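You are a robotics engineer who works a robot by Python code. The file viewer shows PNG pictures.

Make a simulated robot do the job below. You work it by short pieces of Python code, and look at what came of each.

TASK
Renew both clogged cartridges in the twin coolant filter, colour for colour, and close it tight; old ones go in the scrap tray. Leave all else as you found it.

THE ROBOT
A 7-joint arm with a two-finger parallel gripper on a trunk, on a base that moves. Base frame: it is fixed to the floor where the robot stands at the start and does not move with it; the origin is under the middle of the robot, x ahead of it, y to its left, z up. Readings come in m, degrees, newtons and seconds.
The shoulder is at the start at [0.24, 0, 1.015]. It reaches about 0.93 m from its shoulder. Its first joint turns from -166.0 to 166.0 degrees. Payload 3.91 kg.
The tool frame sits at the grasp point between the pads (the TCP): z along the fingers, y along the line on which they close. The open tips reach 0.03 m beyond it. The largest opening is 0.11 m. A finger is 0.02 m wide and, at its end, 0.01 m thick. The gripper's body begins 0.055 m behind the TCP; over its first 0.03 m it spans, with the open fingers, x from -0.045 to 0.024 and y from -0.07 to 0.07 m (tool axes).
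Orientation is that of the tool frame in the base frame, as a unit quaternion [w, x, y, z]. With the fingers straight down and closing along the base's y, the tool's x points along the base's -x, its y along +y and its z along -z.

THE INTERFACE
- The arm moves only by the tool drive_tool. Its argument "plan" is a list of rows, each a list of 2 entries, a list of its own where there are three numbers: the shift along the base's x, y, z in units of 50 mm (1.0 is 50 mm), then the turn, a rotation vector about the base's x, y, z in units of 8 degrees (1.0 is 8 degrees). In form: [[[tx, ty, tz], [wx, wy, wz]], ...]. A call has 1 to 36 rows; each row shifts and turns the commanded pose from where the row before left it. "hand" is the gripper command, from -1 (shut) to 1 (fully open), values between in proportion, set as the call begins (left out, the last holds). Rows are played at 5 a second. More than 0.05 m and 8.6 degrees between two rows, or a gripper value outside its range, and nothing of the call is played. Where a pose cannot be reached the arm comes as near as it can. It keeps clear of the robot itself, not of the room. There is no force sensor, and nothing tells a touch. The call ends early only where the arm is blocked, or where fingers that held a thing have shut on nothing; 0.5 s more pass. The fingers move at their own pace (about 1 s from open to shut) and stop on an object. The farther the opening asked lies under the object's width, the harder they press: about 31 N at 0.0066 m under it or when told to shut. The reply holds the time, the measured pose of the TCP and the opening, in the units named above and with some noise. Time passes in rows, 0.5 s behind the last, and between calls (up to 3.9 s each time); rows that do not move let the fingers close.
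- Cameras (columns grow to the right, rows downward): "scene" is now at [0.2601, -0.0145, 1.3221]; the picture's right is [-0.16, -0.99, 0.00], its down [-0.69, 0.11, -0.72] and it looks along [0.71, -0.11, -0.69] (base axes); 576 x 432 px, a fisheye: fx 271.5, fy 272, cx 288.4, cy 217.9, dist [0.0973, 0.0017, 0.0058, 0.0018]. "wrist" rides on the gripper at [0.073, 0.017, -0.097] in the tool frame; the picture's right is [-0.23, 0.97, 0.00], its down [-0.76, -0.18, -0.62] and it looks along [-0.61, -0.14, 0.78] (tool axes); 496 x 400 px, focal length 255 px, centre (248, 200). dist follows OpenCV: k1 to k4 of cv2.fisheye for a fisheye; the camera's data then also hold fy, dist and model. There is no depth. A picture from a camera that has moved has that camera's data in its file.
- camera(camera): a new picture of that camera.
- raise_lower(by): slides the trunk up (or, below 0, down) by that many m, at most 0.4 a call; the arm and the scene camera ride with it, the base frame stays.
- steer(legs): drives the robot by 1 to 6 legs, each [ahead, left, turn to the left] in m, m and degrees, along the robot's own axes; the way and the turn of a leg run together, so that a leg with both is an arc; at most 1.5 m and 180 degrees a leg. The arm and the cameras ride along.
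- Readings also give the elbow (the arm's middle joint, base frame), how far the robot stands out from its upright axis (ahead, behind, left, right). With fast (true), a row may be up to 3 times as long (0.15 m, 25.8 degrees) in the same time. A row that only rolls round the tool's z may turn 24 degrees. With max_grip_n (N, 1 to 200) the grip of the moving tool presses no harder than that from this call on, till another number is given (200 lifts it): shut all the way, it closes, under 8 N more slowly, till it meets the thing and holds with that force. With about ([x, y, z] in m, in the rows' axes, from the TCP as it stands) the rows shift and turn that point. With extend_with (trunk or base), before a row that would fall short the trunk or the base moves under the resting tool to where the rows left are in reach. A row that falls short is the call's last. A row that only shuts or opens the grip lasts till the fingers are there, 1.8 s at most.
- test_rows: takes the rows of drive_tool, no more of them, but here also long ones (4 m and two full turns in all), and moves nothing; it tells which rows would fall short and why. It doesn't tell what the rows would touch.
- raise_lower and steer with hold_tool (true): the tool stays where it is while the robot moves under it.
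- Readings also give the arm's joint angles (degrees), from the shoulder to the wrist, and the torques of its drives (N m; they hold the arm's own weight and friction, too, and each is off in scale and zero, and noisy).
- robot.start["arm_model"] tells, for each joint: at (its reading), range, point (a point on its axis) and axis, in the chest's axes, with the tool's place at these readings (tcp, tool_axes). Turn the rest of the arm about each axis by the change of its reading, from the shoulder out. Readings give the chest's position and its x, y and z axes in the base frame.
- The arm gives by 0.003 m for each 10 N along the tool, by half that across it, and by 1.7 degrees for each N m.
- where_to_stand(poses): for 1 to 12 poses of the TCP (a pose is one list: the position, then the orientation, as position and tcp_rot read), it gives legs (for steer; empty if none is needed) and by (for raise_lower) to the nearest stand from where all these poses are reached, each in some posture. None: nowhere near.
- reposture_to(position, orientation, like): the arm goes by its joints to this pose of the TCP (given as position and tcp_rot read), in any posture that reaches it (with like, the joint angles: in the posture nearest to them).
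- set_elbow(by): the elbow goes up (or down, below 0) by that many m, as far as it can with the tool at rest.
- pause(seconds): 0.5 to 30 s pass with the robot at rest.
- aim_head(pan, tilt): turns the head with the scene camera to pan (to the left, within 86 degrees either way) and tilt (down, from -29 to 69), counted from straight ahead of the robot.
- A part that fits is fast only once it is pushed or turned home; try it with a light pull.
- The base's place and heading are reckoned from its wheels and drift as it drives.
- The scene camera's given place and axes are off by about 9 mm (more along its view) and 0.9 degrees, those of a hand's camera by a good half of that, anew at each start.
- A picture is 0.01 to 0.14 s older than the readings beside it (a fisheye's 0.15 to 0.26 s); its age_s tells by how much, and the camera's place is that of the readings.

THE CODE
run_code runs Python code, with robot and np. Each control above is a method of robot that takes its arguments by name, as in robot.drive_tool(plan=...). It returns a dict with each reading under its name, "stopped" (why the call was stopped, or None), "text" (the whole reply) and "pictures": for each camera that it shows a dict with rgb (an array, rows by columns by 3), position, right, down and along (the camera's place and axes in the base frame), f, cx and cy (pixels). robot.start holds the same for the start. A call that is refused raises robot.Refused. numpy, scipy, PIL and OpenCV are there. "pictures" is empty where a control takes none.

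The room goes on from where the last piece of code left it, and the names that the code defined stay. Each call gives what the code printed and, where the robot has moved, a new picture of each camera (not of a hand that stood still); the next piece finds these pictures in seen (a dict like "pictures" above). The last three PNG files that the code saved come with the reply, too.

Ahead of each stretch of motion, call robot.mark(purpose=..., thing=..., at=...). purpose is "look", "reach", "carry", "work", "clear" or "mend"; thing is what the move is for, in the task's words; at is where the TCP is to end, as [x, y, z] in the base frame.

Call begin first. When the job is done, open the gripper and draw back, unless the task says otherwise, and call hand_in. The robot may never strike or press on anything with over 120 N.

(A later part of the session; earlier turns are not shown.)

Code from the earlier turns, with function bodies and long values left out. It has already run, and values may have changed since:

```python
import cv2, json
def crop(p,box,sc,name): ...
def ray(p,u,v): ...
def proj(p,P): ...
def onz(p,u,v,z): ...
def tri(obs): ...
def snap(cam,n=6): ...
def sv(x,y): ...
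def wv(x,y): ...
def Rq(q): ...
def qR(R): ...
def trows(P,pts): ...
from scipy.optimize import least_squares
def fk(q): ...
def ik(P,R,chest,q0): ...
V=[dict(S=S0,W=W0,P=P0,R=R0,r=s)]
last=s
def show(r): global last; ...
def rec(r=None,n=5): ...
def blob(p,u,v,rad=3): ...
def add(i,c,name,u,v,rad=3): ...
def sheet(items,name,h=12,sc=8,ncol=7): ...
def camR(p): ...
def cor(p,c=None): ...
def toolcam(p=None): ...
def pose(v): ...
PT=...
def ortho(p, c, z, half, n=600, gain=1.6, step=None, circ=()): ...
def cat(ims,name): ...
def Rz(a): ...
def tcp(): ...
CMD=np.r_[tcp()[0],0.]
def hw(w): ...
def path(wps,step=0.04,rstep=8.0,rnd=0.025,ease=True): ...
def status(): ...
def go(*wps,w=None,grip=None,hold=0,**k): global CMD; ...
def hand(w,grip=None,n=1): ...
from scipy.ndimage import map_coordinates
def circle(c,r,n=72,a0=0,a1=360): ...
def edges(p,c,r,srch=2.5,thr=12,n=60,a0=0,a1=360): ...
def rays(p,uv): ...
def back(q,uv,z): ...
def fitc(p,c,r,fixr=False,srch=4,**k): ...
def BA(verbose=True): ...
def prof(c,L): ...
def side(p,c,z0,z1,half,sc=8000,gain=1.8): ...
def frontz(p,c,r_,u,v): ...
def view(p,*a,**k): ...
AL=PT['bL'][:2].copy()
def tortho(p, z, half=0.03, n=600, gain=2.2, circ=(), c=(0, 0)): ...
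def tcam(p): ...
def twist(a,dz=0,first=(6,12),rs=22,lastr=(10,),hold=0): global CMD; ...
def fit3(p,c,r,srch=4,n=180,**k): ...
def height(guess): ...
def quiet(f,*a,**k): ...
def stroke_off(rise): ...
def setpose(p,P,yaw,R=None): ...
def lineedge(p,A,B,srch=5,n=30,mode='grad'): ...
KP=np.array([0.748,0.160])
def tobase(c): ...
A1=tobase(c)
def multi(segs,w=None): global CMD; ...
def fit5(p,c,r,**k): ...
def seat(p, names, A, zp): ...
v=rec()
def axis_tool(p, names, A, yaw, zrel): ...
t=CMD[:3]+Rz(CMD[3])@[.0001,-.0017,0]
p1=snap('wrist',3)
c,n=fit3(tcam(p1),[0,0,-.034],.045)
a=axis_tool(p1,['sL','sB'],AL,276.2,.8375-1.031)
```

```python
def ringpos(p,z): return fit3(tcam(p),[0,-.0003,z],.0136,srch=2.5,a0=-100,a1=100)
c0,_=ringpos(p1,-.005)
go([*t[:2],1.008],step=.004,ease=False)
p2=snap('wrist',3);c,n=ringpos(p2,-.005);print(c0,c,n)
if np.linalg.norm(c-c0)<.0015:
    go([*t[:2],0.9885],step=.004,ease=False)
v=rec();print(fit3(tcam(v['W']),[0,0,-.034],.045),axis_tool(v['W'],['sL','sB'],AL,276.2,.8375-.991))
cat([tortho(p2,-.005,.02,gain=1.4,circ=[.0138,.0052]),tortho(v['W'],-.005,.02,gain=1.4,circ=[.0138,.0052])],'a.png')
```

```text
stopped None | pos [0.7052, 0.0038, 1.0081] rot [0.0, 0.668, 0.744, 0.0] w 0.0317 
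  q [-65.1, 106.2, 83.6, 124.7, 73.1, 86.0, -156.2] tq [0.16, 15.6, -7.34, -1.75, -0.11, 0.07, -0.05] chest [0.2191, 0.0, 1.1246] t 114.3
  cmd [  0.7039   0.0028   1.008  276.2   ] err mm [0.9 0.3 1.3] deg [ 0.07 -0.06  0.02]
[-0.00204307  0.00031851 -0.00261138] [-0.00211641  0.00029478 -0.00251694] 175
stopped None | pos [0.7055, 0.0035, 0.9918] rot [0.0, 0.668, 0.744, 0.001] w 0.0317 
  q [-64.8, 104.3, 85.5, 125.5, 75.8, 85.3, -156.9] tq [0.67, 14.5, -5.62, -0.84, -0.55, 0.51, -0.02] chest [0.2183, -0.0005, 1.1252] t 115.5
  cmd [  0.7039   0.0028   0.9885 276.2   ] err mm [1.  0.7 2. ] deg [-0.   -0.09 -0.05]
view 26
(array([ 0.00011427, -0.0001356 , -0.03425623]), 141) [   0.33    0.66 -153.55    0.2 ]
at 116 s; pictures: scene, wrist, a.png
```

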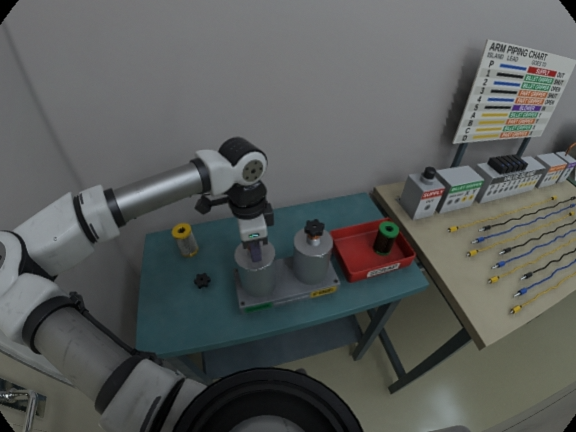

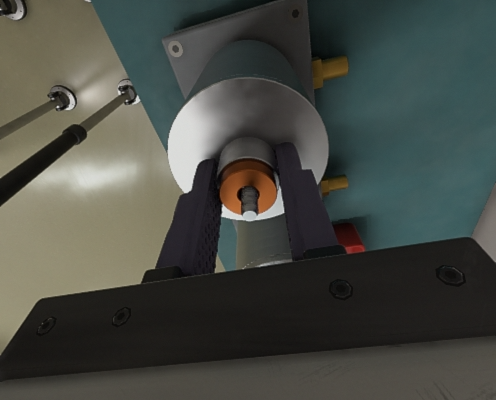

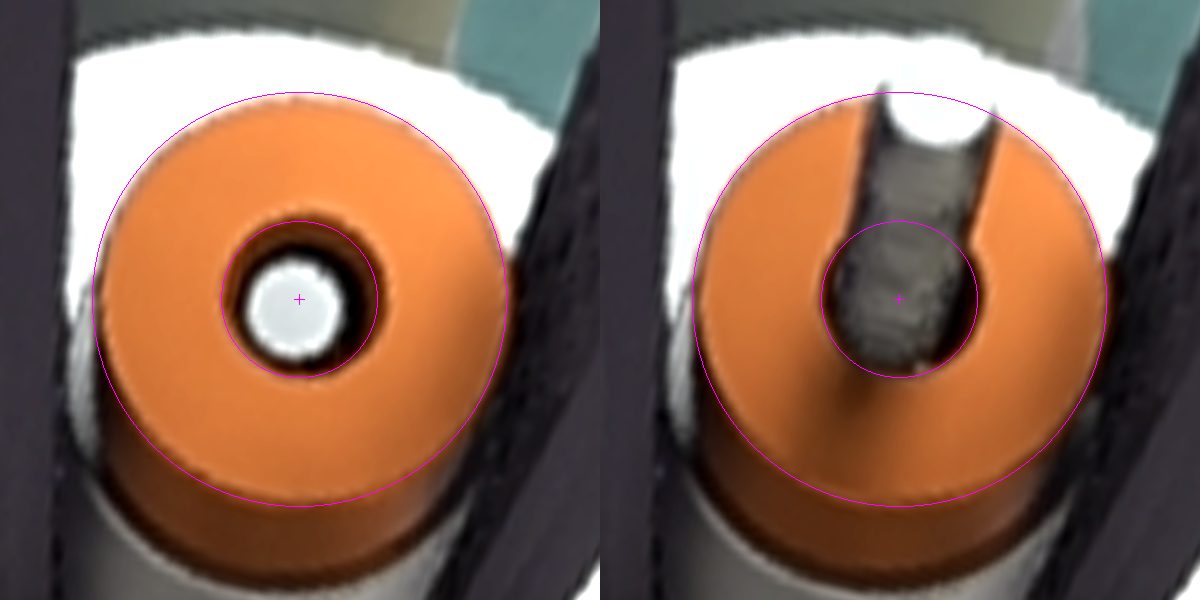

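```python
robot.mark(purpose='clear',thing='green (coarse) filter bowl',at=list(CMD[:3]))
hand(0.056)
robot.mark(purpose='reach',thing='knob of the green (coarse) filter bowl',at=[*KP,0.833])
go([*CMD[:2],1.065],[*KP,1.06],[*KP,0.833],rnd=.04,step=.04)
v=rec()
def star(c,a,Rl=.0172,rl=.0056):
    P=[];N=[]
    for k in range(6):
        th=np.radians(a+60*k)
        for d in np.radians(np.linspace(-65,65,11)):
            n=np.array([np.cos(th+d),np.sin(th+d),0]);P.append(np.array(c)+Rl*np.array([np.cos(th),np.sin(th),0])+rl*n);N.append(n)
    return np.array(P),np.array(N)
def fitstar(p,c,a=0,verbose=False):
    # silhouette edges (far side) of the star top + hole
    q=cor(p);img=p['rgb'].astype(float);x=np.r_[c,a]
    def model(x):
        P,N=star(x[:3],x[3]);h=circle(x[:3],.0044,24);return np.vstack([P,h]),np.vstack([N,(h-x[:3])/.0044])
    P,N=model(x);d=P-q['position'];d[:,2]=0;d/=np.linalg.norm(d,axis=1)[:,None];sel=((d*N).sum(1)>0.05);sel[-24:]=True
    for sr in(5,2.5,1.6):
        P,N=model(x);A=proj(q,P);T=proj(q,P+1e-4*np.cross([0,0,1],N))-A;T/=np.linalg.norm(T,axis=1)[:,None];NN=T[:,::-1]*[1,-1];ss=np.arange(-sr,sr,.1);E=A.copy();ok=sel.copy()
        for i in np.where(sel)[0]:
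            f=lambda o:np.stack([map_coordinates(img[...,k],[A[i,1]+NN[i,1]*(ss+o),A[i,0]+NN[i,0]*(ss+o)],order=1) for k in range(3)],1)
            g=np.linalg.norm(f(.7)-f(-.7),axis=1);k=g.argmax();ok[i]=g[k]>7 and 2<k<len(ss)-3
            w=np.clip(g-.6*g[k],0,None)*(np.abs(ss-ss[k])<1.2)+1e-9;E[i]=A[i]+NN[i]*(w@ss)/w.sum()
        o=least_squares(lambda x:((proj(q,model(x)[0])-E)*NN).sum(1)[ok],x,loss='cauchy',f_scale=.4,x_scale=[.001,.001,.001,1]);x=o.x
    return x,int((abs(o.fun)<.5).sum())
print(fitstar(tcam(V[4]['W']),[0,0,-.015]),fitstar(tcam(V[5]['W']),[0,0,-.015]),fitstar(tcam(V[7]['W']),[0,0,-.015]),fitstar(tcam(v['W']),[0,0,-.017]),sep='\n')
cat([tortho(v['W'],-.017,circ=[.0228,.0044])],'a.png')
```

```text
stopped None | pos [0.7053, 0.0037, 0.9902] rot [0.0, 0.668, 0.745, 0.0] w 0.0553 
  q [-64.7, 104.3, 85.7, 125.4, 75.9, 85.2, -156.9] tq [0.0, 14.03, -5.35, -0.46, -0.19, 0.07, -0.05] chest [0.2183, -0.0004, 1.125] t 116.3
  cmd [  0.7039   0.0028   0.9885 276.2   ] err mm [1.  1.  1.7] deg [ 0.01 -0.   -0.14]
stopped None | pos [0.7489, 0.1606, 0.8333] rot [0.0, 0.668, 0.744, 0.0] w 0.0557 
  q [-75.4, 88.9, 102.4, 110.8, 95.5, 78.8, -132.3] tq [0.11, 17.77, -6.71, 0.77, -0.04, 0.02, -0.05] chest [0.2184, -0.0004, 1.1256] t 119.3
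  cmd [  0.748   0.16    0.833 276.2  ] err mm [ 1.1  0.8 -0.4] deg [ 0.06  0.02 -0.15]
view 27
(array([ 0.00077333, -0.00052647, -0.0156977 , -0.26572244]), 45)
(array([ 0.00129809, -0.00070873, -0.01626497,  0.36171337]), 55)
(array([ 0.00143329, -0.00082356, -0.01686126,  0.92322716]), 48)
(array([ 0.00153311, -0.00141442, -0.0180983 ,  0.69543   ]), 54)
at 119 s; pictures: scene, wrist, a.png
```

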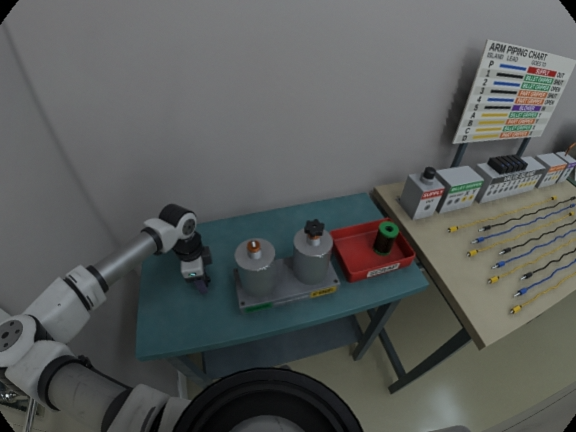

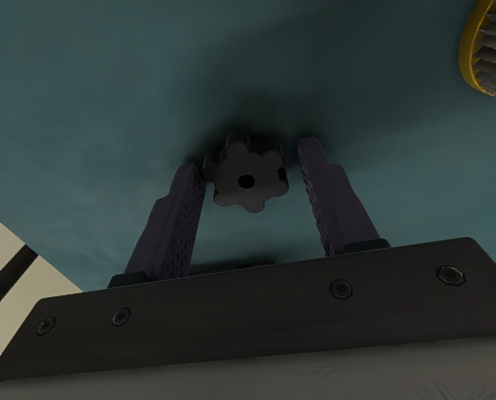

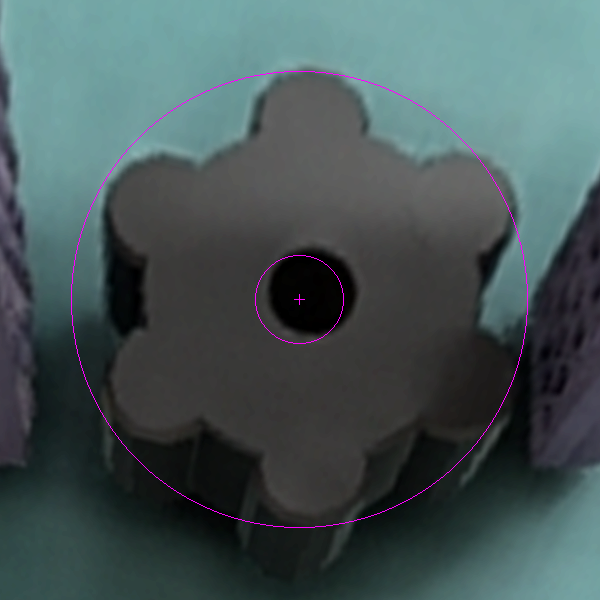

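```python
hand(0)
robot.mark(purpose='carry',thing='knob of the green (coarse) filter bowl',at=[*A1[:2],1.027])
go([*KP,1.075],[.7048,.0028,1.075],[.7048,.0028,1.044],rnd=.03,step=.04)
v=rec();k,n=fitstar(tcam(v['W']),[0,0,-.017]);c,m=fit3(tcam(v['W']),[0,0,-.088],.045);print(k,n,c,m,axis_tool(v['W'],['sL','sB'],AL,276.2,.8375-1.045))
cat([tortho(v['W'],-.017,circ=[.0228,.0044])],'a.png')
```

```text
stopped None | pos [0.7493, 0.1604, 0.8323] rot [0.0, 0.668, 0.744, 0.001] w 0.0405 
  q [-75.4, 89.0, 102.3, 110.8, 95.4, 78.8, -132.2] tq [0.21, 17.4, -6.59, 0.65, -0.06, 0.05, -0.05] chest [0.2184, -0.0004, 1.1256] t 120.5
  cmd [  0.748   0.16    0.833 276.2  ] err mm [1.7 0.7 1. ] deg [-0.03 -0.08 -0.02]
stopped None | pos [0.7053, 0.0036, 1.0452] rot [0.0, 0.668, 0.745, 0.0] w 0.0405 
  q [-65.4, 108.3, 79.1, 122.7, 68.8, 89.0, -155.1] tq [0.64, 14.59, -5.93, -1.71, 0.01, -0.02, -0.07] chest [0.2183, -0.0005, 1.1249] t 123.6
  cmd [  0.7048   0.0028   1.044  276.2   ] err mm [0.4 0.8 1.2] deg [-0.02 -0.04 -0.  ]
view 28
[ 0.00184759 -0.00059115 -0.01826645  0.03988537] 48 [ 0.00007761 -0.00111137 -0.0888302 ] 123 [   0.2    -0.08 -207.57    0.16]
at 124 s; pictures: scene, wrist, a.png
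```

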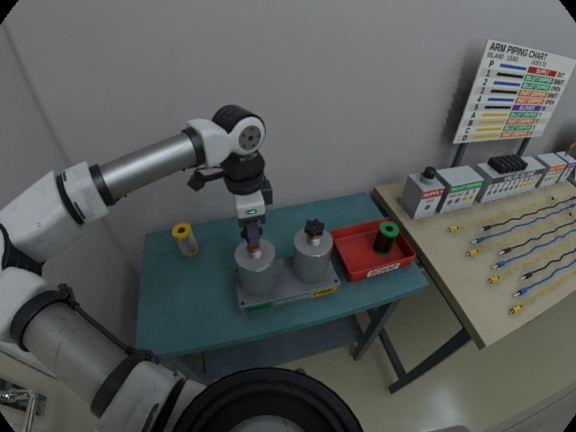

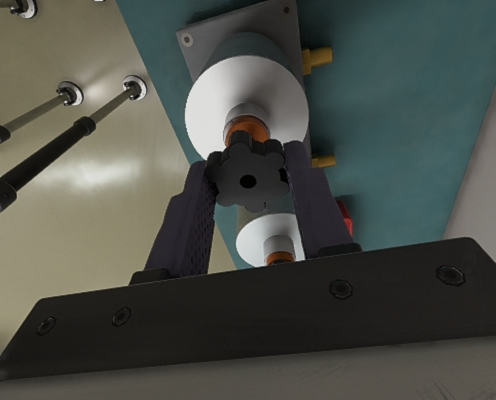

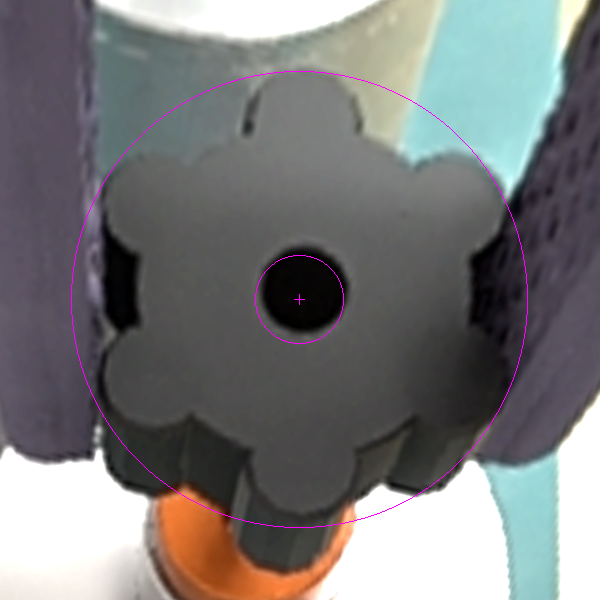

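```python
def kstate(A=AL,names=('sL','sB'),kz=-.017,pr=True):
    p=snap('wrist',3);g=.9562-CMD[2]-.001
    c,m=fit3(tcam(p),[0,0,g],.045);k,n=fitstar(tcam(p),[0,0,kz])
    if pr: print('  bowl',(c*1e3).round(2),m,'knob',(k*[1e3,1e3,1e3,1]).round(2),n,'gap',round((k[2]-c[2])*1e3,2),'hand over cmd',round((.9562-c[2]-CMD[2])*1e3,2),'w',last['grip_width'],'tq',last['joint torques'][4:],'yaw',round(CMD[3],1))
    return c,k,p
t=CMD[:3]+Rz(CMD[3])@[-.0004,-.0004,0]
go([*t[:2],1.0247],step=.0035,ease=False)
c,k,p=kstate()
if k[2]-c[2]<.0545:
    robot.mark(purpose='work',thing='knob of the green (coarse) filter bowl',at=[*t[:2],1.021])
    quiet(twist,-300,dz=-.00104,first=(8,16),rs=23.9,lastr=(12,))
    c,k,p=kstate()
cat([tortho(p,-.017,circ=[.0228,.0044])],'a.png')
```

```text
stopped None | pos [0.7058, 0.0039, 1.0271] rot [0.0, 0.668, 0.744, 0.001] w 0.0405 
  q [-65.3, 107.3, 81.3, 123.8, 71.0, 87.3, -155.6] tq [0.71, 13.37, -4.45, -1.23, -0.03, 0.15, -0.03] chest [0.2181, -0.0004, 1.1251] t 125.0
  cmd [  0.7044   0.0032   1.0247 276.2   ] err mm [0.2 1.1 2.6] deg [-0.   -0.16 -0.07]
  bowl [  0.18  -0.93 -70.8 ] 117 knob [  1.82  -0.6  -18.26   0.31] 47 gap 52.54 hand over cmd 2.3 w 0.0405 tq [-0.03, 0.15, -0.03] yaw 276.2
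  bowl [ -0.13  -0.36 -70.01] 115 knob [  2.45  -0.78 -19.26  -0.23] 52 gap 50.75 hand over cmd 2.55 w 0.0405 tq [-0.62, 0.41, -0.01] yaw -23.8
at 129 s; pictures: scene, wrist, a.png
```

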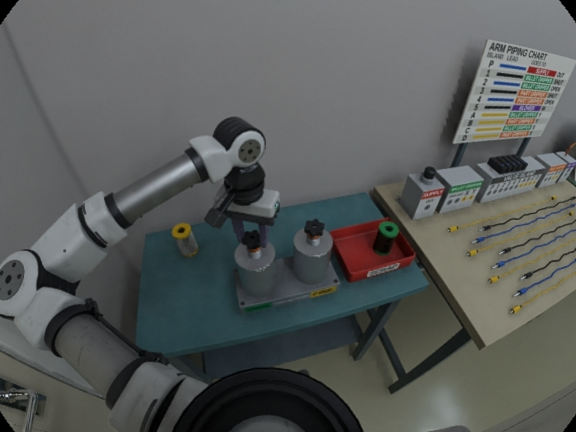

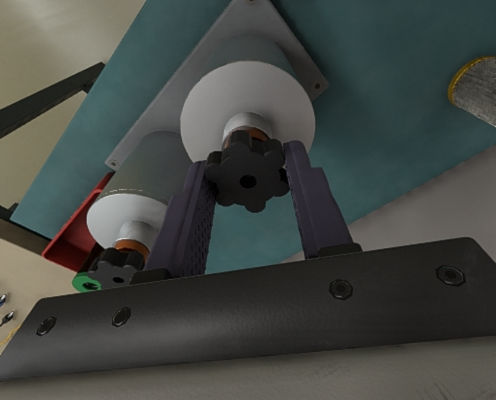

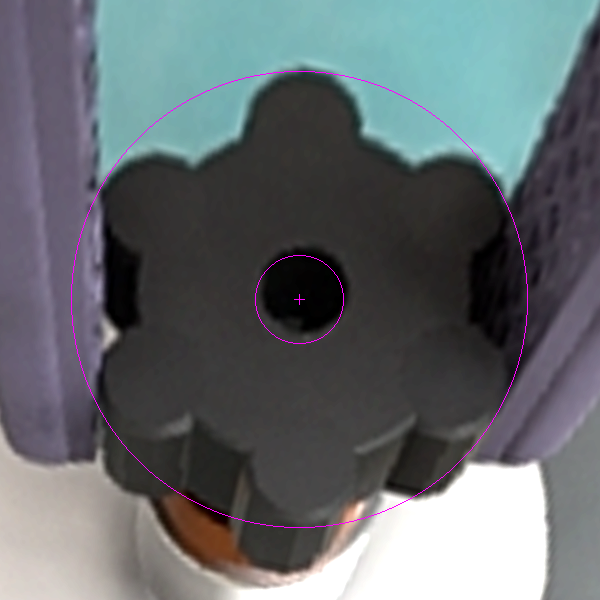

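```python
def stroke_on(a=-300,dz0=0.):
    quiet(hand,0.054)
    quiet(twist,300,dz=dz0,first=(12,),rs=23.9,lastr=(12,))
    quiet(hand,0)
    c,k,p=kstate();print('   start gap',gapf(c,k))
    if a:
        quiet(twist,a,dz=a/360*.00125,first=(12,),rs=23.9,lastr=(12,))
        c,k,p=kstate();print('   end gap',gapf(c,k))
    return p
def gapf(c,k): return round((k[2]+(k[0]-c[0])/.66-c[2])*1e3,2)
for i in (4,5,6):
    print(i,gapf(fit3(tcam(V[i]['W']),[0,0,-.064],.045)[0],fitstar(tcam(V[i]['W']),[0,0,-.015])[0]))
p=stroke_on(dz0=0.001);p=stroke_on()
cat([tortho(V[4]['W'],-.015,.012,circ=[.0044],gain=3),tortho(p,-.015,.012,circ=[.0044],gain=3)],'a.png')
```

```text
4 49.12
5 49.72
6 50.71
  bowl [  0.48  -0.81 -68.73] 114 knob [  2.3   -0.63 -17.22   0.02] 50 gap 51.51 hand over cmd 0.27 w 0.0403 tq [-0.08, 0.07, -0.04] yaw 276.2
   start gap 54.27
  bowl [  0.21  -0.25 -67.62] 117 knob [  2.8   -0.76 -18.08  -0.49] 54 gap 49.54 hand over cmd 0.2 w 0.0403 tq [-0.33, -0.29, -0.07] yaw -23.8
   end gap 53.47
  bowl [  0.71  -0.82 -67.6 ] 112 knob [  2.33  -0.57 -16.95  -0.09] 53 gap 50.65 hand over cmd 0.18 w 0.0402 tq [-0.06, 0.06, -0.02] yaw 276.2
   start gap 53.09
  bowl [  0.38  -0.3  -66.65] 114 knob [  2.86  -0.75 -17.89  -0.64] 54 gap 48.76 hand over cmd 0.27 w 0.0402 tq [-0.37, -0.28, 0.02] yaw -23.8
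   end gap 52.52
at 146 s; pictures: scene, wrist, a.png
```

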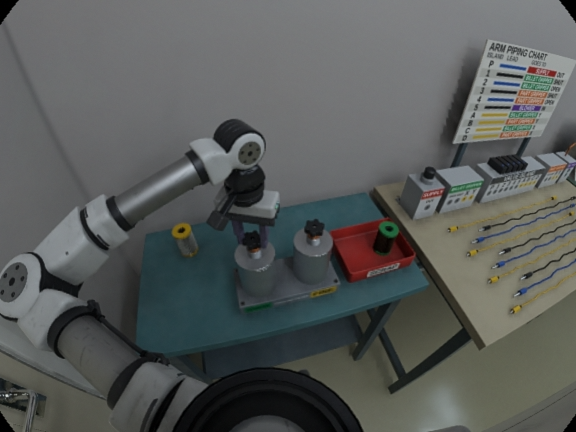

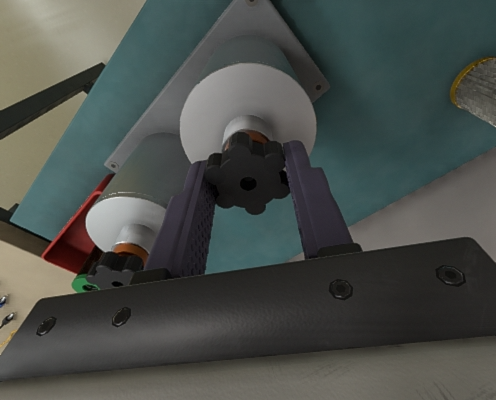

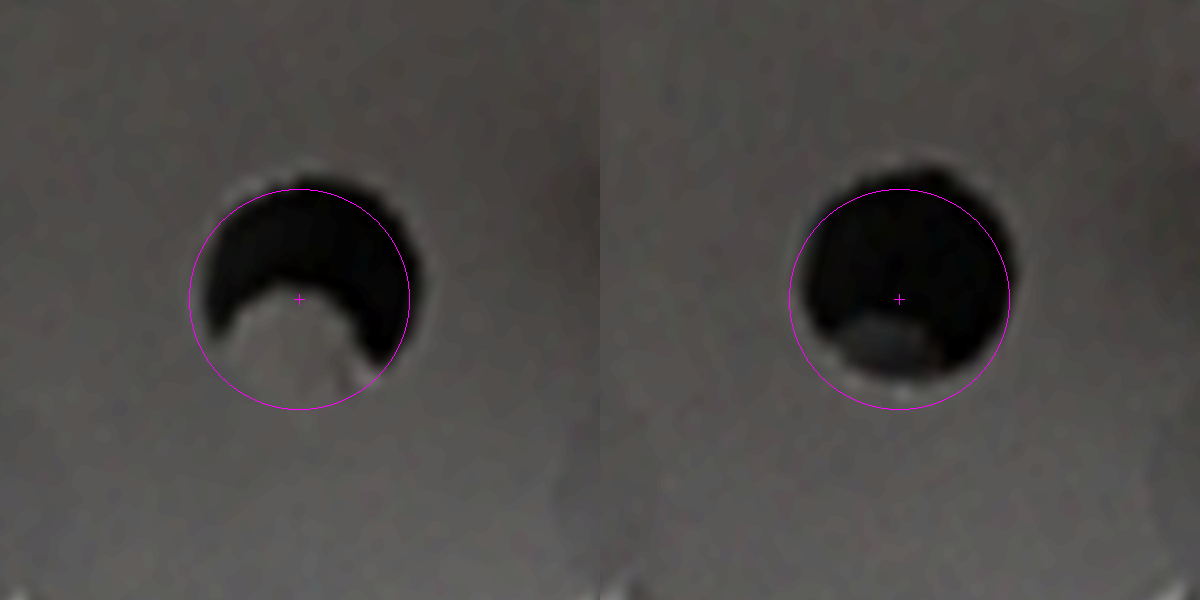

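```python
p=stroke_on();pa=p
c,k,_=kstate(pr=False)
if gapf(c,k)>51.1 and abs(last['joint torques'][6])<.2: p=stroke_on()
cat([tortho(V[4]['W'],-.015,.012,450,circ=[.0044],gain=3),tortho(pa,-.015,.012,450,circ=[.0044],gain=3),tortho(p,-.015,.012,450,circ=[.0044],gain=3)],'a.png')
```

```text
bowl [  0.46  -0.87 -65.89] 117 knob [  2.33  -0.66 -16.81   0.31] 51 gap 49.08 hand over cmd -0.49 w 0.0404 tq [-0.19, 0.09, -0.05] yaw 276.2
   start gap 51.9
  bowl [  0.16  -0.38 -64.98] 115 knob [  2.67  -0.78 -17.42  -0.49] 52 gap 47.56 hand over cmd -0.36 w 0.0404 tq [-0.47, 0.36, -0.01] yaw -23.8
   end gap 51.36
  bowl [  0.54  -0.97 -64.94] 111 knob [  2.46  -0.66 -16.75  -0.2 ] 53 gap 48.2 hand over cmd -0.39 w 0.0404 tq [-0.04, 0.05, -0.08] yaw 276.2
   start gap 51.09
  bowl [  0.82  -0.42 -63.99] 110 knob [ -5.04   1.19 -12.13  -0.75] 21 gap 51.87 hand over cmd -0.3 w 0.0432 tq [-0.48, -0.35, 0.51] yaw -23.8
   end gap 42.99
at 163 s; pictures: scene, wrist, a.png
```

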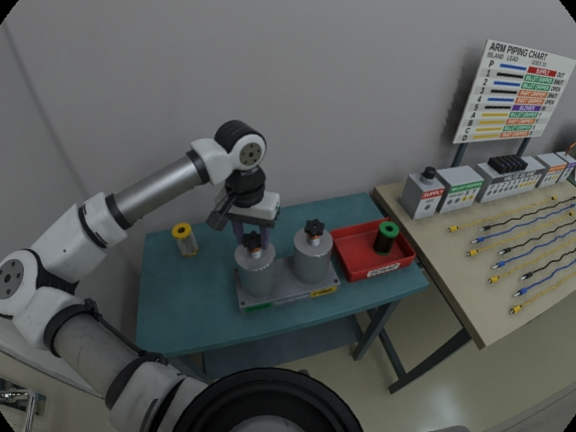

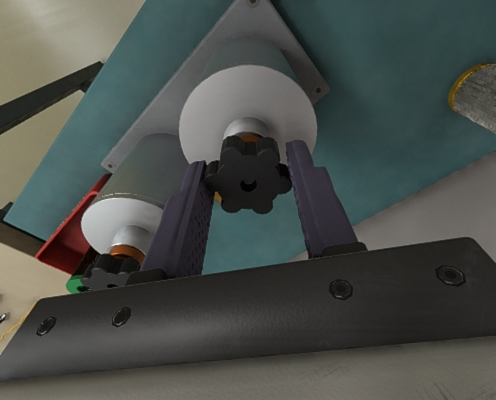

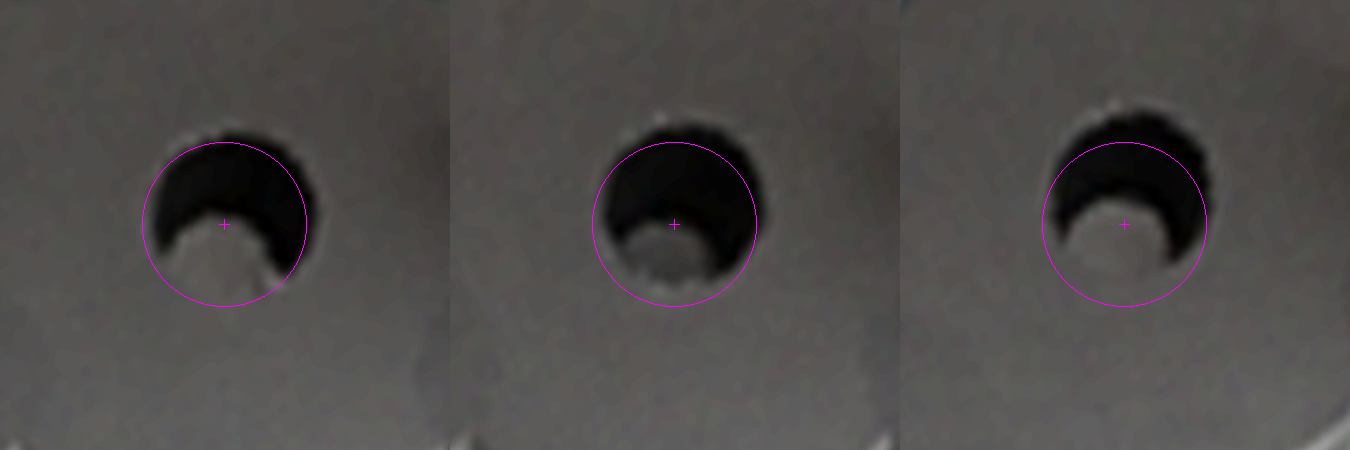

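```python
ps=snap('wrist',6)
print([fitstar(tcam(ps),[0,0,-.015],a) for a in (10,15,20)])
print(last['joint angles'],last['tcp_rot']);status()
hand(0.054)
pn=snap('wrist',8)
print(fit3(tcam(pn),[0,0,-.064],.045),[fitstar(tcam(pn),[0,0,-.015],a) for a in (10,15,20)])
for p_ in (V[4]['W'],pn): print(axis_tool(p_,['sB','sR'],AL,-23.8,.8375-1.02))
cat([tortho(V[4]['W'],-.015,.012,600,circ=[.0044],gain=3),tortho(pn,-.015,.012,600,circ=[.0044],gain=3)],'a.png')
cat([tortho(V[4]['W'],-.015,.03,600,circ=[.0228],gain=2.2),tortho(pn,-.015,.03,600,circ=[.0228],gain=2.2)],'b.png')
```

```text
[(array([ 0.00224532, -0.00053805, -0.01622509, 13.27904578]), 50), (array([ 0.00208013, -0.00051985, -0.01604377, 13.26905226]), 51), (array([ 0.00222024, -0.0005765 , -0.01619824, 13.32821779]), 50)]
[-63.1, 96.0, 76.6, 124.1, 77.5, 97.9, 140.3] [-0.001, 0.198, 0.98, 0.002]
  cmd [  0.7044   0.0032   1.0205 -23.8   ] err mm [ 0.5  0.4 -0.4] deg [0.21 0.06 0.77]
stopped None | pos [0.7058, 0.0032, 1.0208] rot [-0.001, 0.208, 0.978, 0.002] w 0.0539 
  q [-62.9, 95.9, 76.5, 124.1, 77.5, 97.9, 141.3] tq [0.16, 14.96, -6.04, -0.92, -0.09, 0.07, -0.03] chest [0.2191, -0.0004, 1.1246] t 164.1
  cmd [  0.7044   0.0032   1.0205 -23.8   ] err mm [ 1.1 -1.3  0.3] deg [ 0.2   0.05 -0.32]
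(array([ 0.0004965 ,  0.00076106, -0.06409035]), 109) [(array([ 0.00176019,  0.00069755, -0.01599111, 14.39009177]), 48), (array([ 0.0013043 ,  0.00076904, -0.01551019, 14.3606486 ]), 48), (array([ 0.00165218,  0.00067341, -0.01589829, 14.36022763]), 48)]
[  -0.09   -0.53 -181.98    0.14]
[   1.07    0.1  -181.86    0.38]
at 164 s; pictures: scene, wrist, a.png, b.png
```

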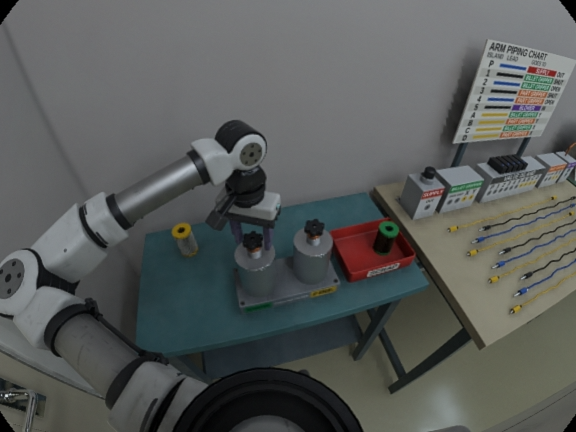

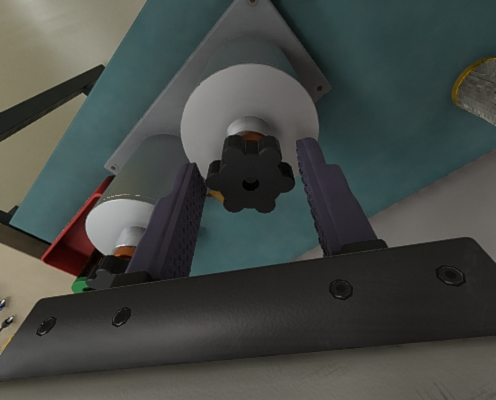

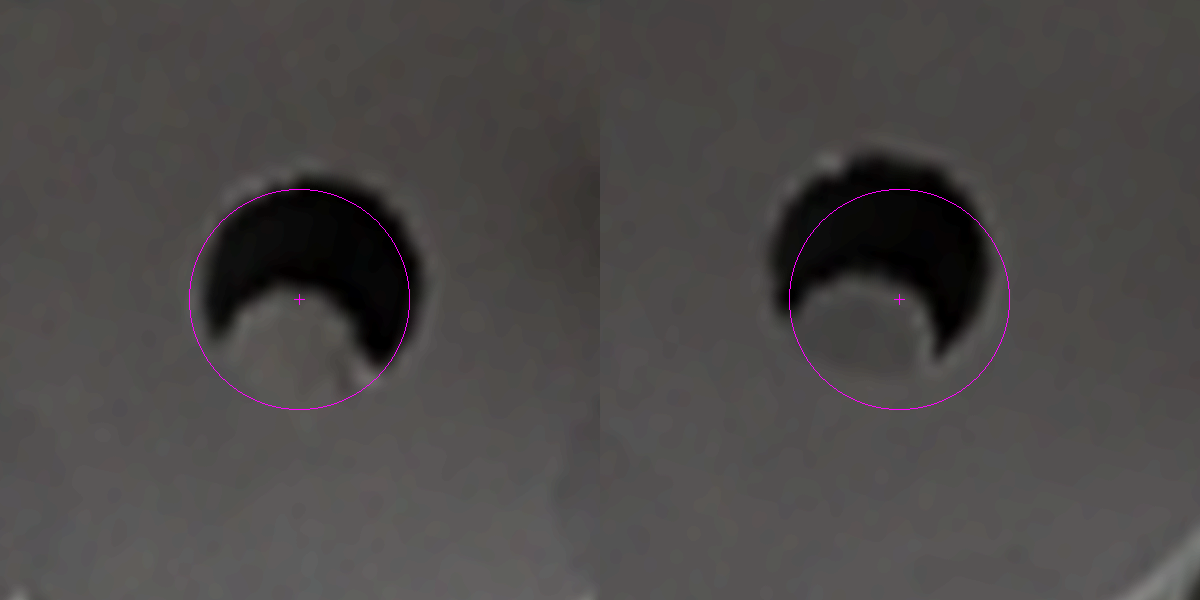

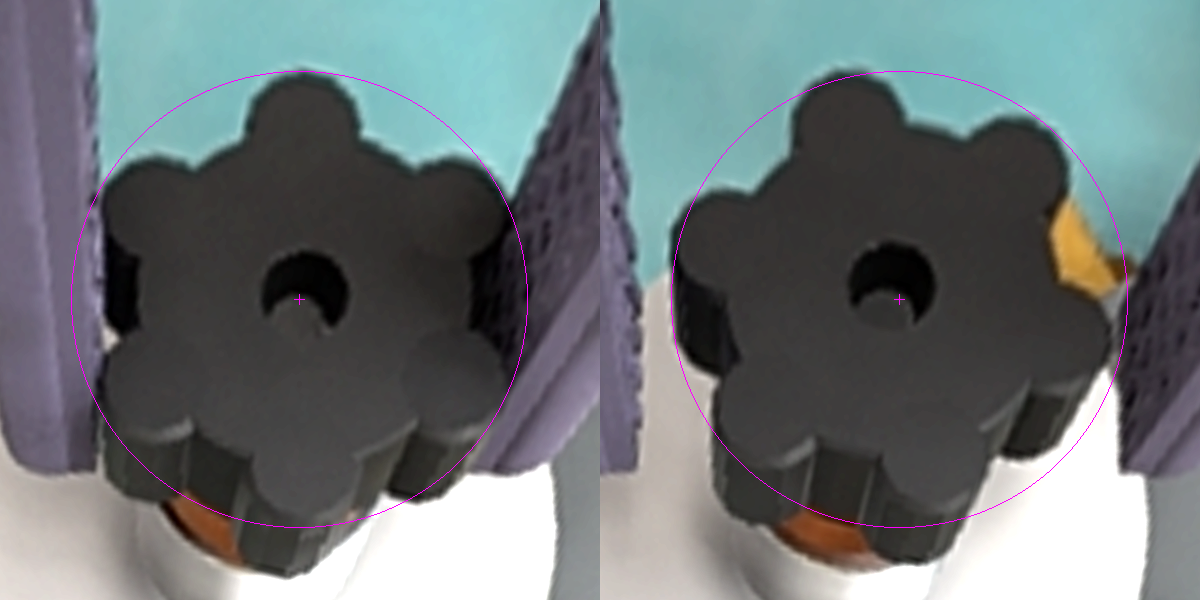

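```python
def crescent(p,z=-.015):
    g=np.linspace(.008,-.008,160);Xx,Yy=np.meshgrid(g+.0006,g,indexing='ij')
    uv=proj(cor(tcam(p)),np.stack([Xx.ravel(),Yy.ravel(),np.full(Xx.size,z)],1))
    u0,v0=uv.mean(0).round().astype(int);ys,xs=np.mgrid[v0-11:v0+12,u0-12:u0+13]
    I=p['rgb'][ys,xs].astype(float).mean(2)
    S=4;off=(np.arange(S)+.5)/S-.5
    U=(xs[0][:,None]+off).ravel();Vv=(ys[:,0][:,None]+off).ravel();UU,VV=np.meshgrid(U,Vv)
    B=back(cor(tcam(p)),np.c_[UU.ravel(),VV.ravel()],z)[:,:2].reshape(*UU.shape,2)*1e3
    sig=lambda t:1/(1+np.exp(-np.clip(t/.05,-50,50)))
    def model(x):
        h=sig(x[8]-np.linalg.norm(B-x[:2],axis=2));r_=sig(2.95-np.linalg.norm(B-x[:2]-x[2:4],axis=2))
        m=(1-h)*(x[4]+x[9]*B[...,0]+x[10]*B[...,1])+h*(r_*x[5]+(1-r_)*x[6])
        m=cv2.GaussianBlur(m,(0,0),abs(x[7])*S+.01)
        return m.reshape(len(ys),S,-1,S).mean((1,3))
    o=least_squares(lambda x:(model(x)-I).ravel(),[.8,0,-3.2,.8,35,30,3,.5,4.35,0,0],diff_step=1e-2)
    return o.x[[0,1,2,3,8]].round(2),np.hypot(*o.x[2:4]).round(2),o.fun.std().round(2)
for nm,p_ in(('orig',V[4]['W']),('orig+120',V[5]['W']),('after4',pa),('slip',ps),('now',pn)):print(nm,crescent(p_))
```

```text
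orig (array([ 0.58, -0.54, -3.16,  0.89,  4.28]), np.float64(3.28), np.float64(1.7))
orig+120 (array([ 0.48, -0.44, -3.61,  1.72,  4.3 ]), np.float64(3.99), np.float64(1.93))
after4 (array([ 1.04, -0.48, -3.86,  1.31,  4.27]), np.float64(4.08), np.float64(1.37))
slip (array([ 1.64, -0.4 , -3.23,  0.92,  4.26]), np.float64(3.36), np.float64(1.55))
now (array([ 1.38,  0.77, -3.24,  0.74,  4.29]), np.float64(3.32), np.float64(1.34))
at 164 s; pictures: none, as the robot has not moved
```

```python
t=tobase([.0007,.0007,0])
robot.mark(purpose='work',thing='knob of the green (coarse) filter bowl',at=list(t))
quiet(go,[*t,-9.7],ease=False);quiet(hand,0)
def kang(a=0,kz=-.0155):
    p=snap('wrist',3);k,n=max([fitstar(tcam(p),[0,0,kz],a+d) for d in(-4,0,4,9)],key=lambda o:o[1]);e=quiet(status)[1]
    print('yaw cmd',round(CMD[3],1),'hand err',e[2].round(2),'knob in hand',k[3].round(2),'knob abs',round(CMD[3]+e[2]+k[3],1),n,'w',last['grip_width'],'tq7',last['joint torques'][6]);return k[3]
kang()
quiet(go,[*t,-15.7],rstep=2,ease=False);a=kang()
```

```text
yaw cmd -9.7 hand err -0.07 knob in hand -0.28 knob abs -10.1 51 w 0.0405 tq7 0.0
yaw cmd -15.7 hand err 1.67 knob in hand 3.61 knob abs -10.4 51 w 0.0413 tq7 0.53
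at 167 s; pictures: scene, wrist
```

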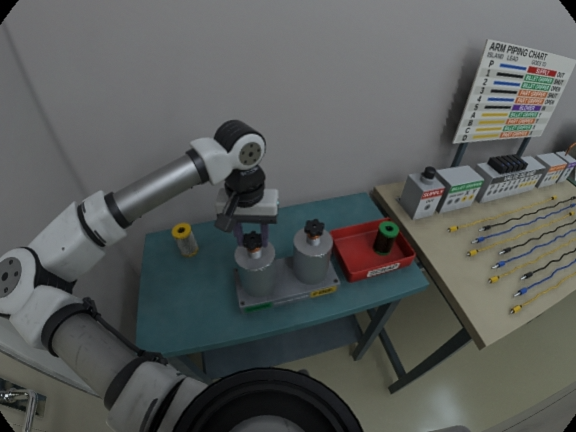

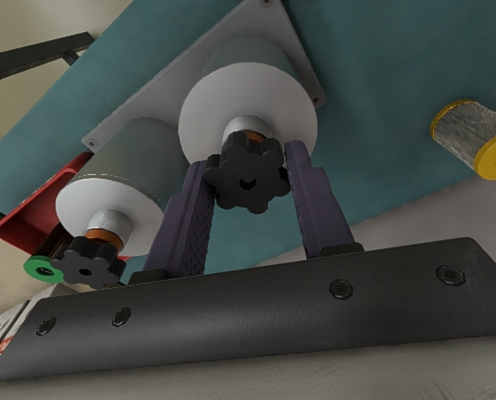

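```python
robot.mark(purpose='clear',thing='knob of the green (coarse) filter bowl',at=list(CMD[:3]))
quiet(hand,0.058)
robot.mark(purpose='reach',thing='knob of the yellow (fine) filter bowl',at=[.7203,-.1315,1.020])
go([*CMD[:2],1.062],[.7203,-.1315,1.062,-23.6],[.7203,-.1315,1.020,-23.6],rnd=.02,step=.03)
v=rec();iR=len(V)-1
c,k,p=kstate(kz=-.015);print(crescent(v['W']))
cat([tortho(v['W'],-.015,circ=[.0228,.0044])],'a.png')
for a in (280,290,300):print(a,robot.test_rows(plan=[[[0,0,0],[0,0,a/8/4]]]*4)['text'])
```

```text
stopped None | pos [0.721, -0.1309, 1.0195] rot [0.0, 0.206, 0.979, 0.0] w 0.0581 
  q [-42.4, 102.9, 82.2, 117.4, 75.1, 90.9, 127.7] tq [-0.08, 15.36, -6.51, -1.09, -0.11, -0.02, -0.08] chest [0.2178, 0.0001, 1.1249] t 170.0
  cmd [  0.7203  -0.1315   1.02   -23.6   ] err mm [ 0.5  0.9 -0.8] deg [ 0.11 -0.03 -0.16]
view 29
  bowl [  0.94  -0.56 -62.95] 115 knob [  1.61  -0.74 -14.96  -0.34] 53 gap 48.0 hand over cmd -0.85 w 0.0581 tq [-0.11, -0.02, -0.08] yaw -23.6
(array([ 1.93, -0.89, -3.18,  1.  ,  4.3 ]), np.float64(3.33), np.float64(1.76))
280 every row is in reach
290 every row is in reach
300 every row is in reach
at 170 s; pictures: scene, wrist, a.png
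```

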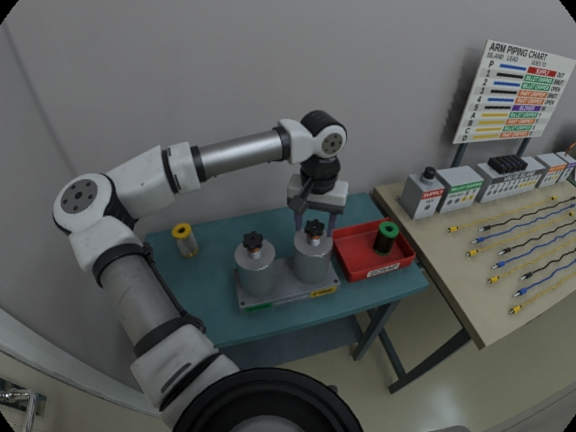

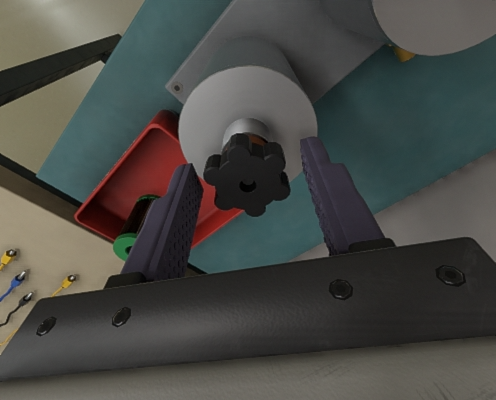

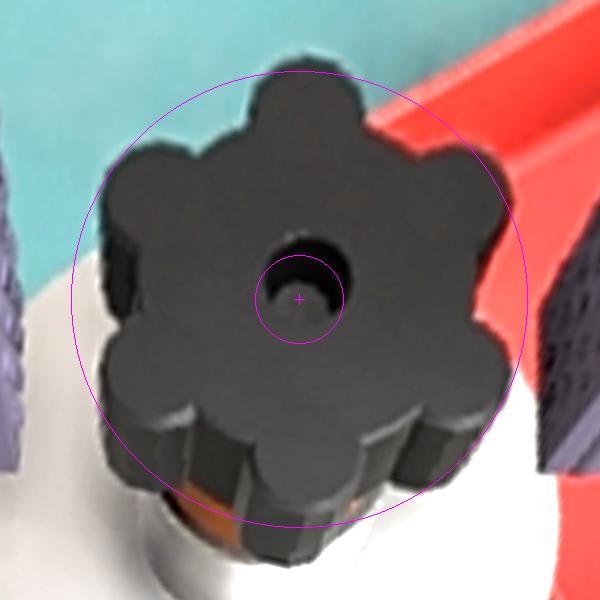

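```python
t=tobase([.0009,-.0006,.0008]);quiet(go,[*t,-24.],w=.046,ease=False);quiet(hand,0)
robot.mark(purpose='work',thing='knob of the yellow (fine) filter bowl',at=[*t[:2],1.028])
H0=height(.0637)[0];Z0=CMD[2];print(H0,Z0);kang()
quiet(go,[*t,-20],rstep=2,ease=False);a=kang()
quiet(twist,281,dz=.001,first=(6,12),rs=23.9,lastr=(12,));a=kang();print(last['joint angles'],height(.065)[0]-H0)
assert abs(a)<3
for j in (1,2,3):
    d,p=stroke_off(j*0.00104)
    if d>0.002 or d<0.0004: break
```

```text
0.06412508200255981 1.0208
yaw cmd -24.0 hand err -0.13 knob in hand 0.01 knob abs -24.1 44 w 0.0405 tq7 -0.05
yaw cmd -20.0 hand err -0.59 knob in hand 0.06 knob abs -20.5 44 w 0.0405 tq7 -0.11
yaw cmd 261.0 hand err -0.26 knob in hand 0.24 knob abs 261.0 53 w 0.0405 tq7 -0.11
[-43.1, 111.6, 87.0, 117.1, 69.1, 82.7, -154.1] 0.0011995373050949776
w 0.0403 start rise 1.11 end rise 2.27 cmd rise 4.24 [ 0.0002 -0.0001 -0.0664] 113 [-0.98, 17.83, -7.67, -3.71, 0.72, 0.0, -0.1] -154.7
w 0.0403 start rise 2.07 end rise 3.56 cmd rise 5.28 [ 0.0001  0.     -0.0677] 108 [-1.13, 18.26, -8.05, -3.69, 0.89, -0.03, -0.1] -155.1
w 0.0405 start rise 3.3 end rise 4.56 cmd rise 6.32 [-0.0006  0.     -0.0687] 115 [-1.08, 18.54, -7.62, -3.63, 1.05, 0.45, -0.1] -154.8
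at 201 s; pictures: scene, wrist
```

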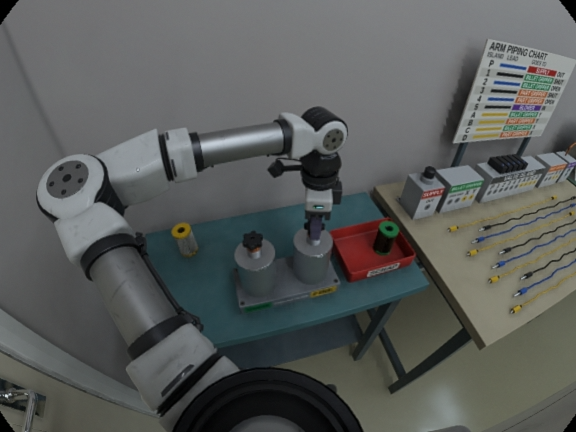

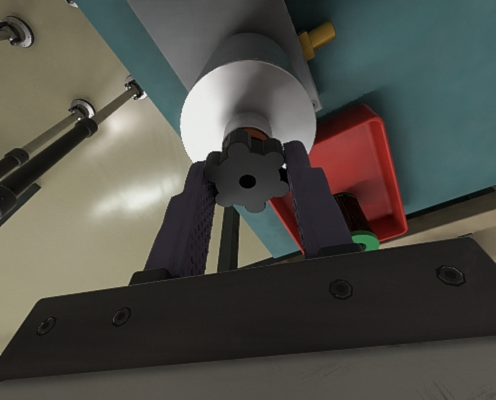

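```python
d,p=stroke_off(4*0.00104+.0008)
c,k,p=kstate(kz=-.016)
if d>0.0025:
    A2=tobase(c);print(A2,CMD)
    KP2=np.array([0.872,0.045])
    kz=k[2]+(k[0]-c[0])/.66;print(kz)
    robot.mark(purpose='carry',thing='knob of the yellow (fine) filter bowl',at=[*KP2,0.832])
    go([*CMD[:2],1.065],step=.018);v=rec()
    print(fitstar(tcam(v['W']),[0,0,-.016]))
    view(v['W'],(170,40,330,230),5,'a.png',gain=1.6)
```

```text
w 0.0404 start rise 5.45 end rise 9.63 cmd rise 8.16 [ 0.0003 -0.0005 -0.0738] 116 [-0.09, 15.74, -6.34, -2.76, 0.55, 0.16, -0.08] -155.1
  bowl [  0.29  -0.46 -73.75] 115 knob [  1.78  -0.77 -18.85   0.64] 53 gap 54.9 hand over cmd 0.99 w 0.0404 tq [0.55, 0.16, -0.08] yaw 261.0
[ 0.72079962 -0.13239329  0.95521119] [  0.72100462  -0.13213522   1.02896    261.        ]
-0.016583892613579024
stopped None | pos [0.7221, -0.1315, 1.0654] rot [0.001, 0.76, 0.649, -0.003] w 0.0404 
  q [-43.4, 111.5, 80.6, 114.6, 66.5, 89.0, -153.8] tq [0.33, 15.76, -6.33, -2.16, -0.13, 0.09, -0.02] chest [0.2185, 0.0009, 1.1255] t 210.6
  cmd [  0.721   -0.1321   1.065  261.    ] err mm [0.2 1.6 1.1] deg [-0.14  0.23  0.08]
view 30
(array([ 0.00195066, -0.00084955, -0.01909915,  0.55067833]), 51)
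at 211 s; pictures: scene, wrist, a.png
```

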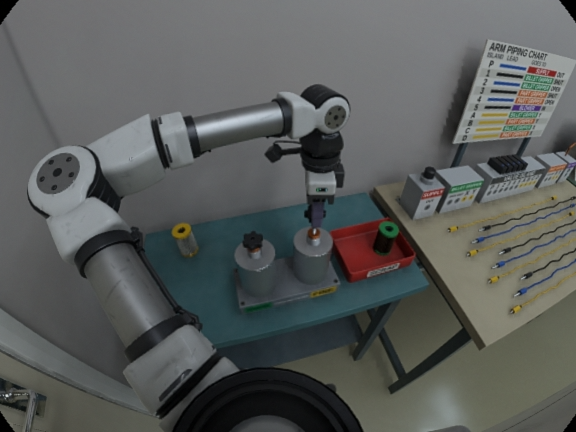

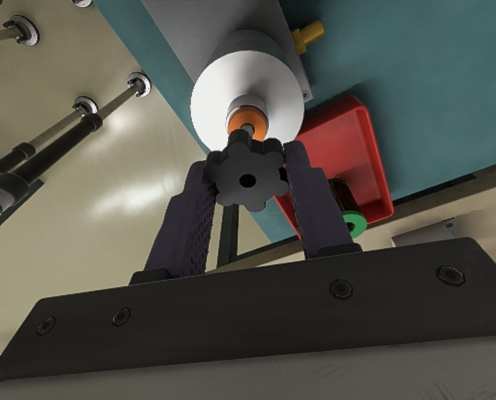

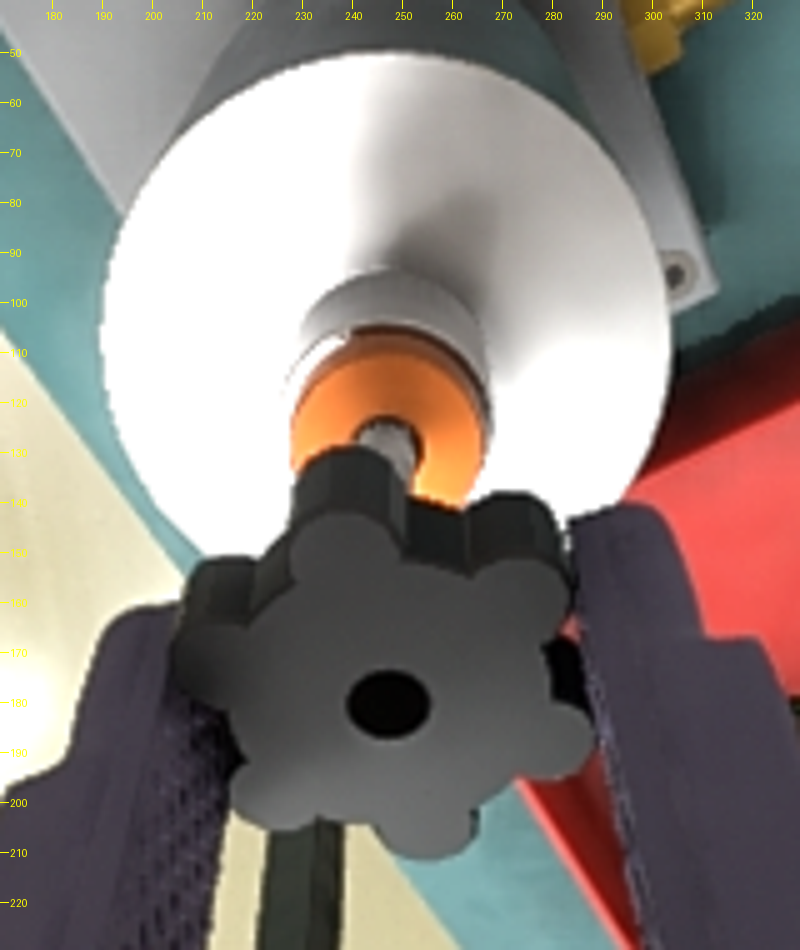

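```python
multi([([[.80,-.07,1.065],[*KP2,1.03],[*KP2,0.841]],dict(step=.04,rnd=.05)),([[*KP2,0.8325]],dict(step=.003,ease=False))])
robot.mark(purpose='clear',thing='knob of the yellow (fine) filter bowl',at=list(CMD[:3]))
quiet(hand,0.054);pk=snap('wrist',3);kk,n=fitstar(tcam(pk),[0,0,-.018]);print(kk,n)
robot.mark(purpose='reach',thing='yellow (fine) filter bowl',at=[*A2[:2],0.989])
go([*KP2,1.04],[.80,-.07,1.06],[*A2[:2],1.06],[*A2[:2],0.989],rnd=.03,step=.038)
v=rec();c,n=fit3(tcam(v['W']),[0,0,-.0335],.045);print(c,n)
view(v['W'],(130,20,370,270),4,'b.png',gain=1.4)
```

```text
stopped None | pos [0.8729, 0.0444, 0.8359] rot [0.001, 0.76, 0.649, 0.001] w 0.0404 
  q [-48.5, 90.2, 102.9, 89.2, 89.7, 77.0, -121.7] tq [0.41, 20.92, -6.79, 0.05, 0.0, -0.02, -0.06] chest [0.2188, 0.0001, 1.1258] t 213.8
  cmd [  0.872    0.045    0.8325 261.    ] err mm [0.2 0.3 2. ] deg [ 0.02 -0.11 -0.2 ]
[ 0.00085133  0.00004615 -0.01921524  1.03576847] 51
stopped None | pos [0.7224, -0.1331, 0.9901] rot [0.001, 0.76, 0.649, 0.001] w 0.0546 
  q [-42.3, 106.9, 88.9, 118.3, 74.8, 83.0, -156.2] tq [0.19, 15.74, -6.36, -1.3, -0.07, 0.0, -0.03] chest [0.2182, 0.0003, 1.125] t 218.0
  cmd [  0.7208  -0.1324   0.989  261.    ] err mm [1.6 0.7 1.9] deg [ 0.05 -0.19 -0.13]
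view 31
[ 0.00043545 -0.00168568 -0.0334162 ] 139
at 218 s; pictures: scene, wrist, b.png
```

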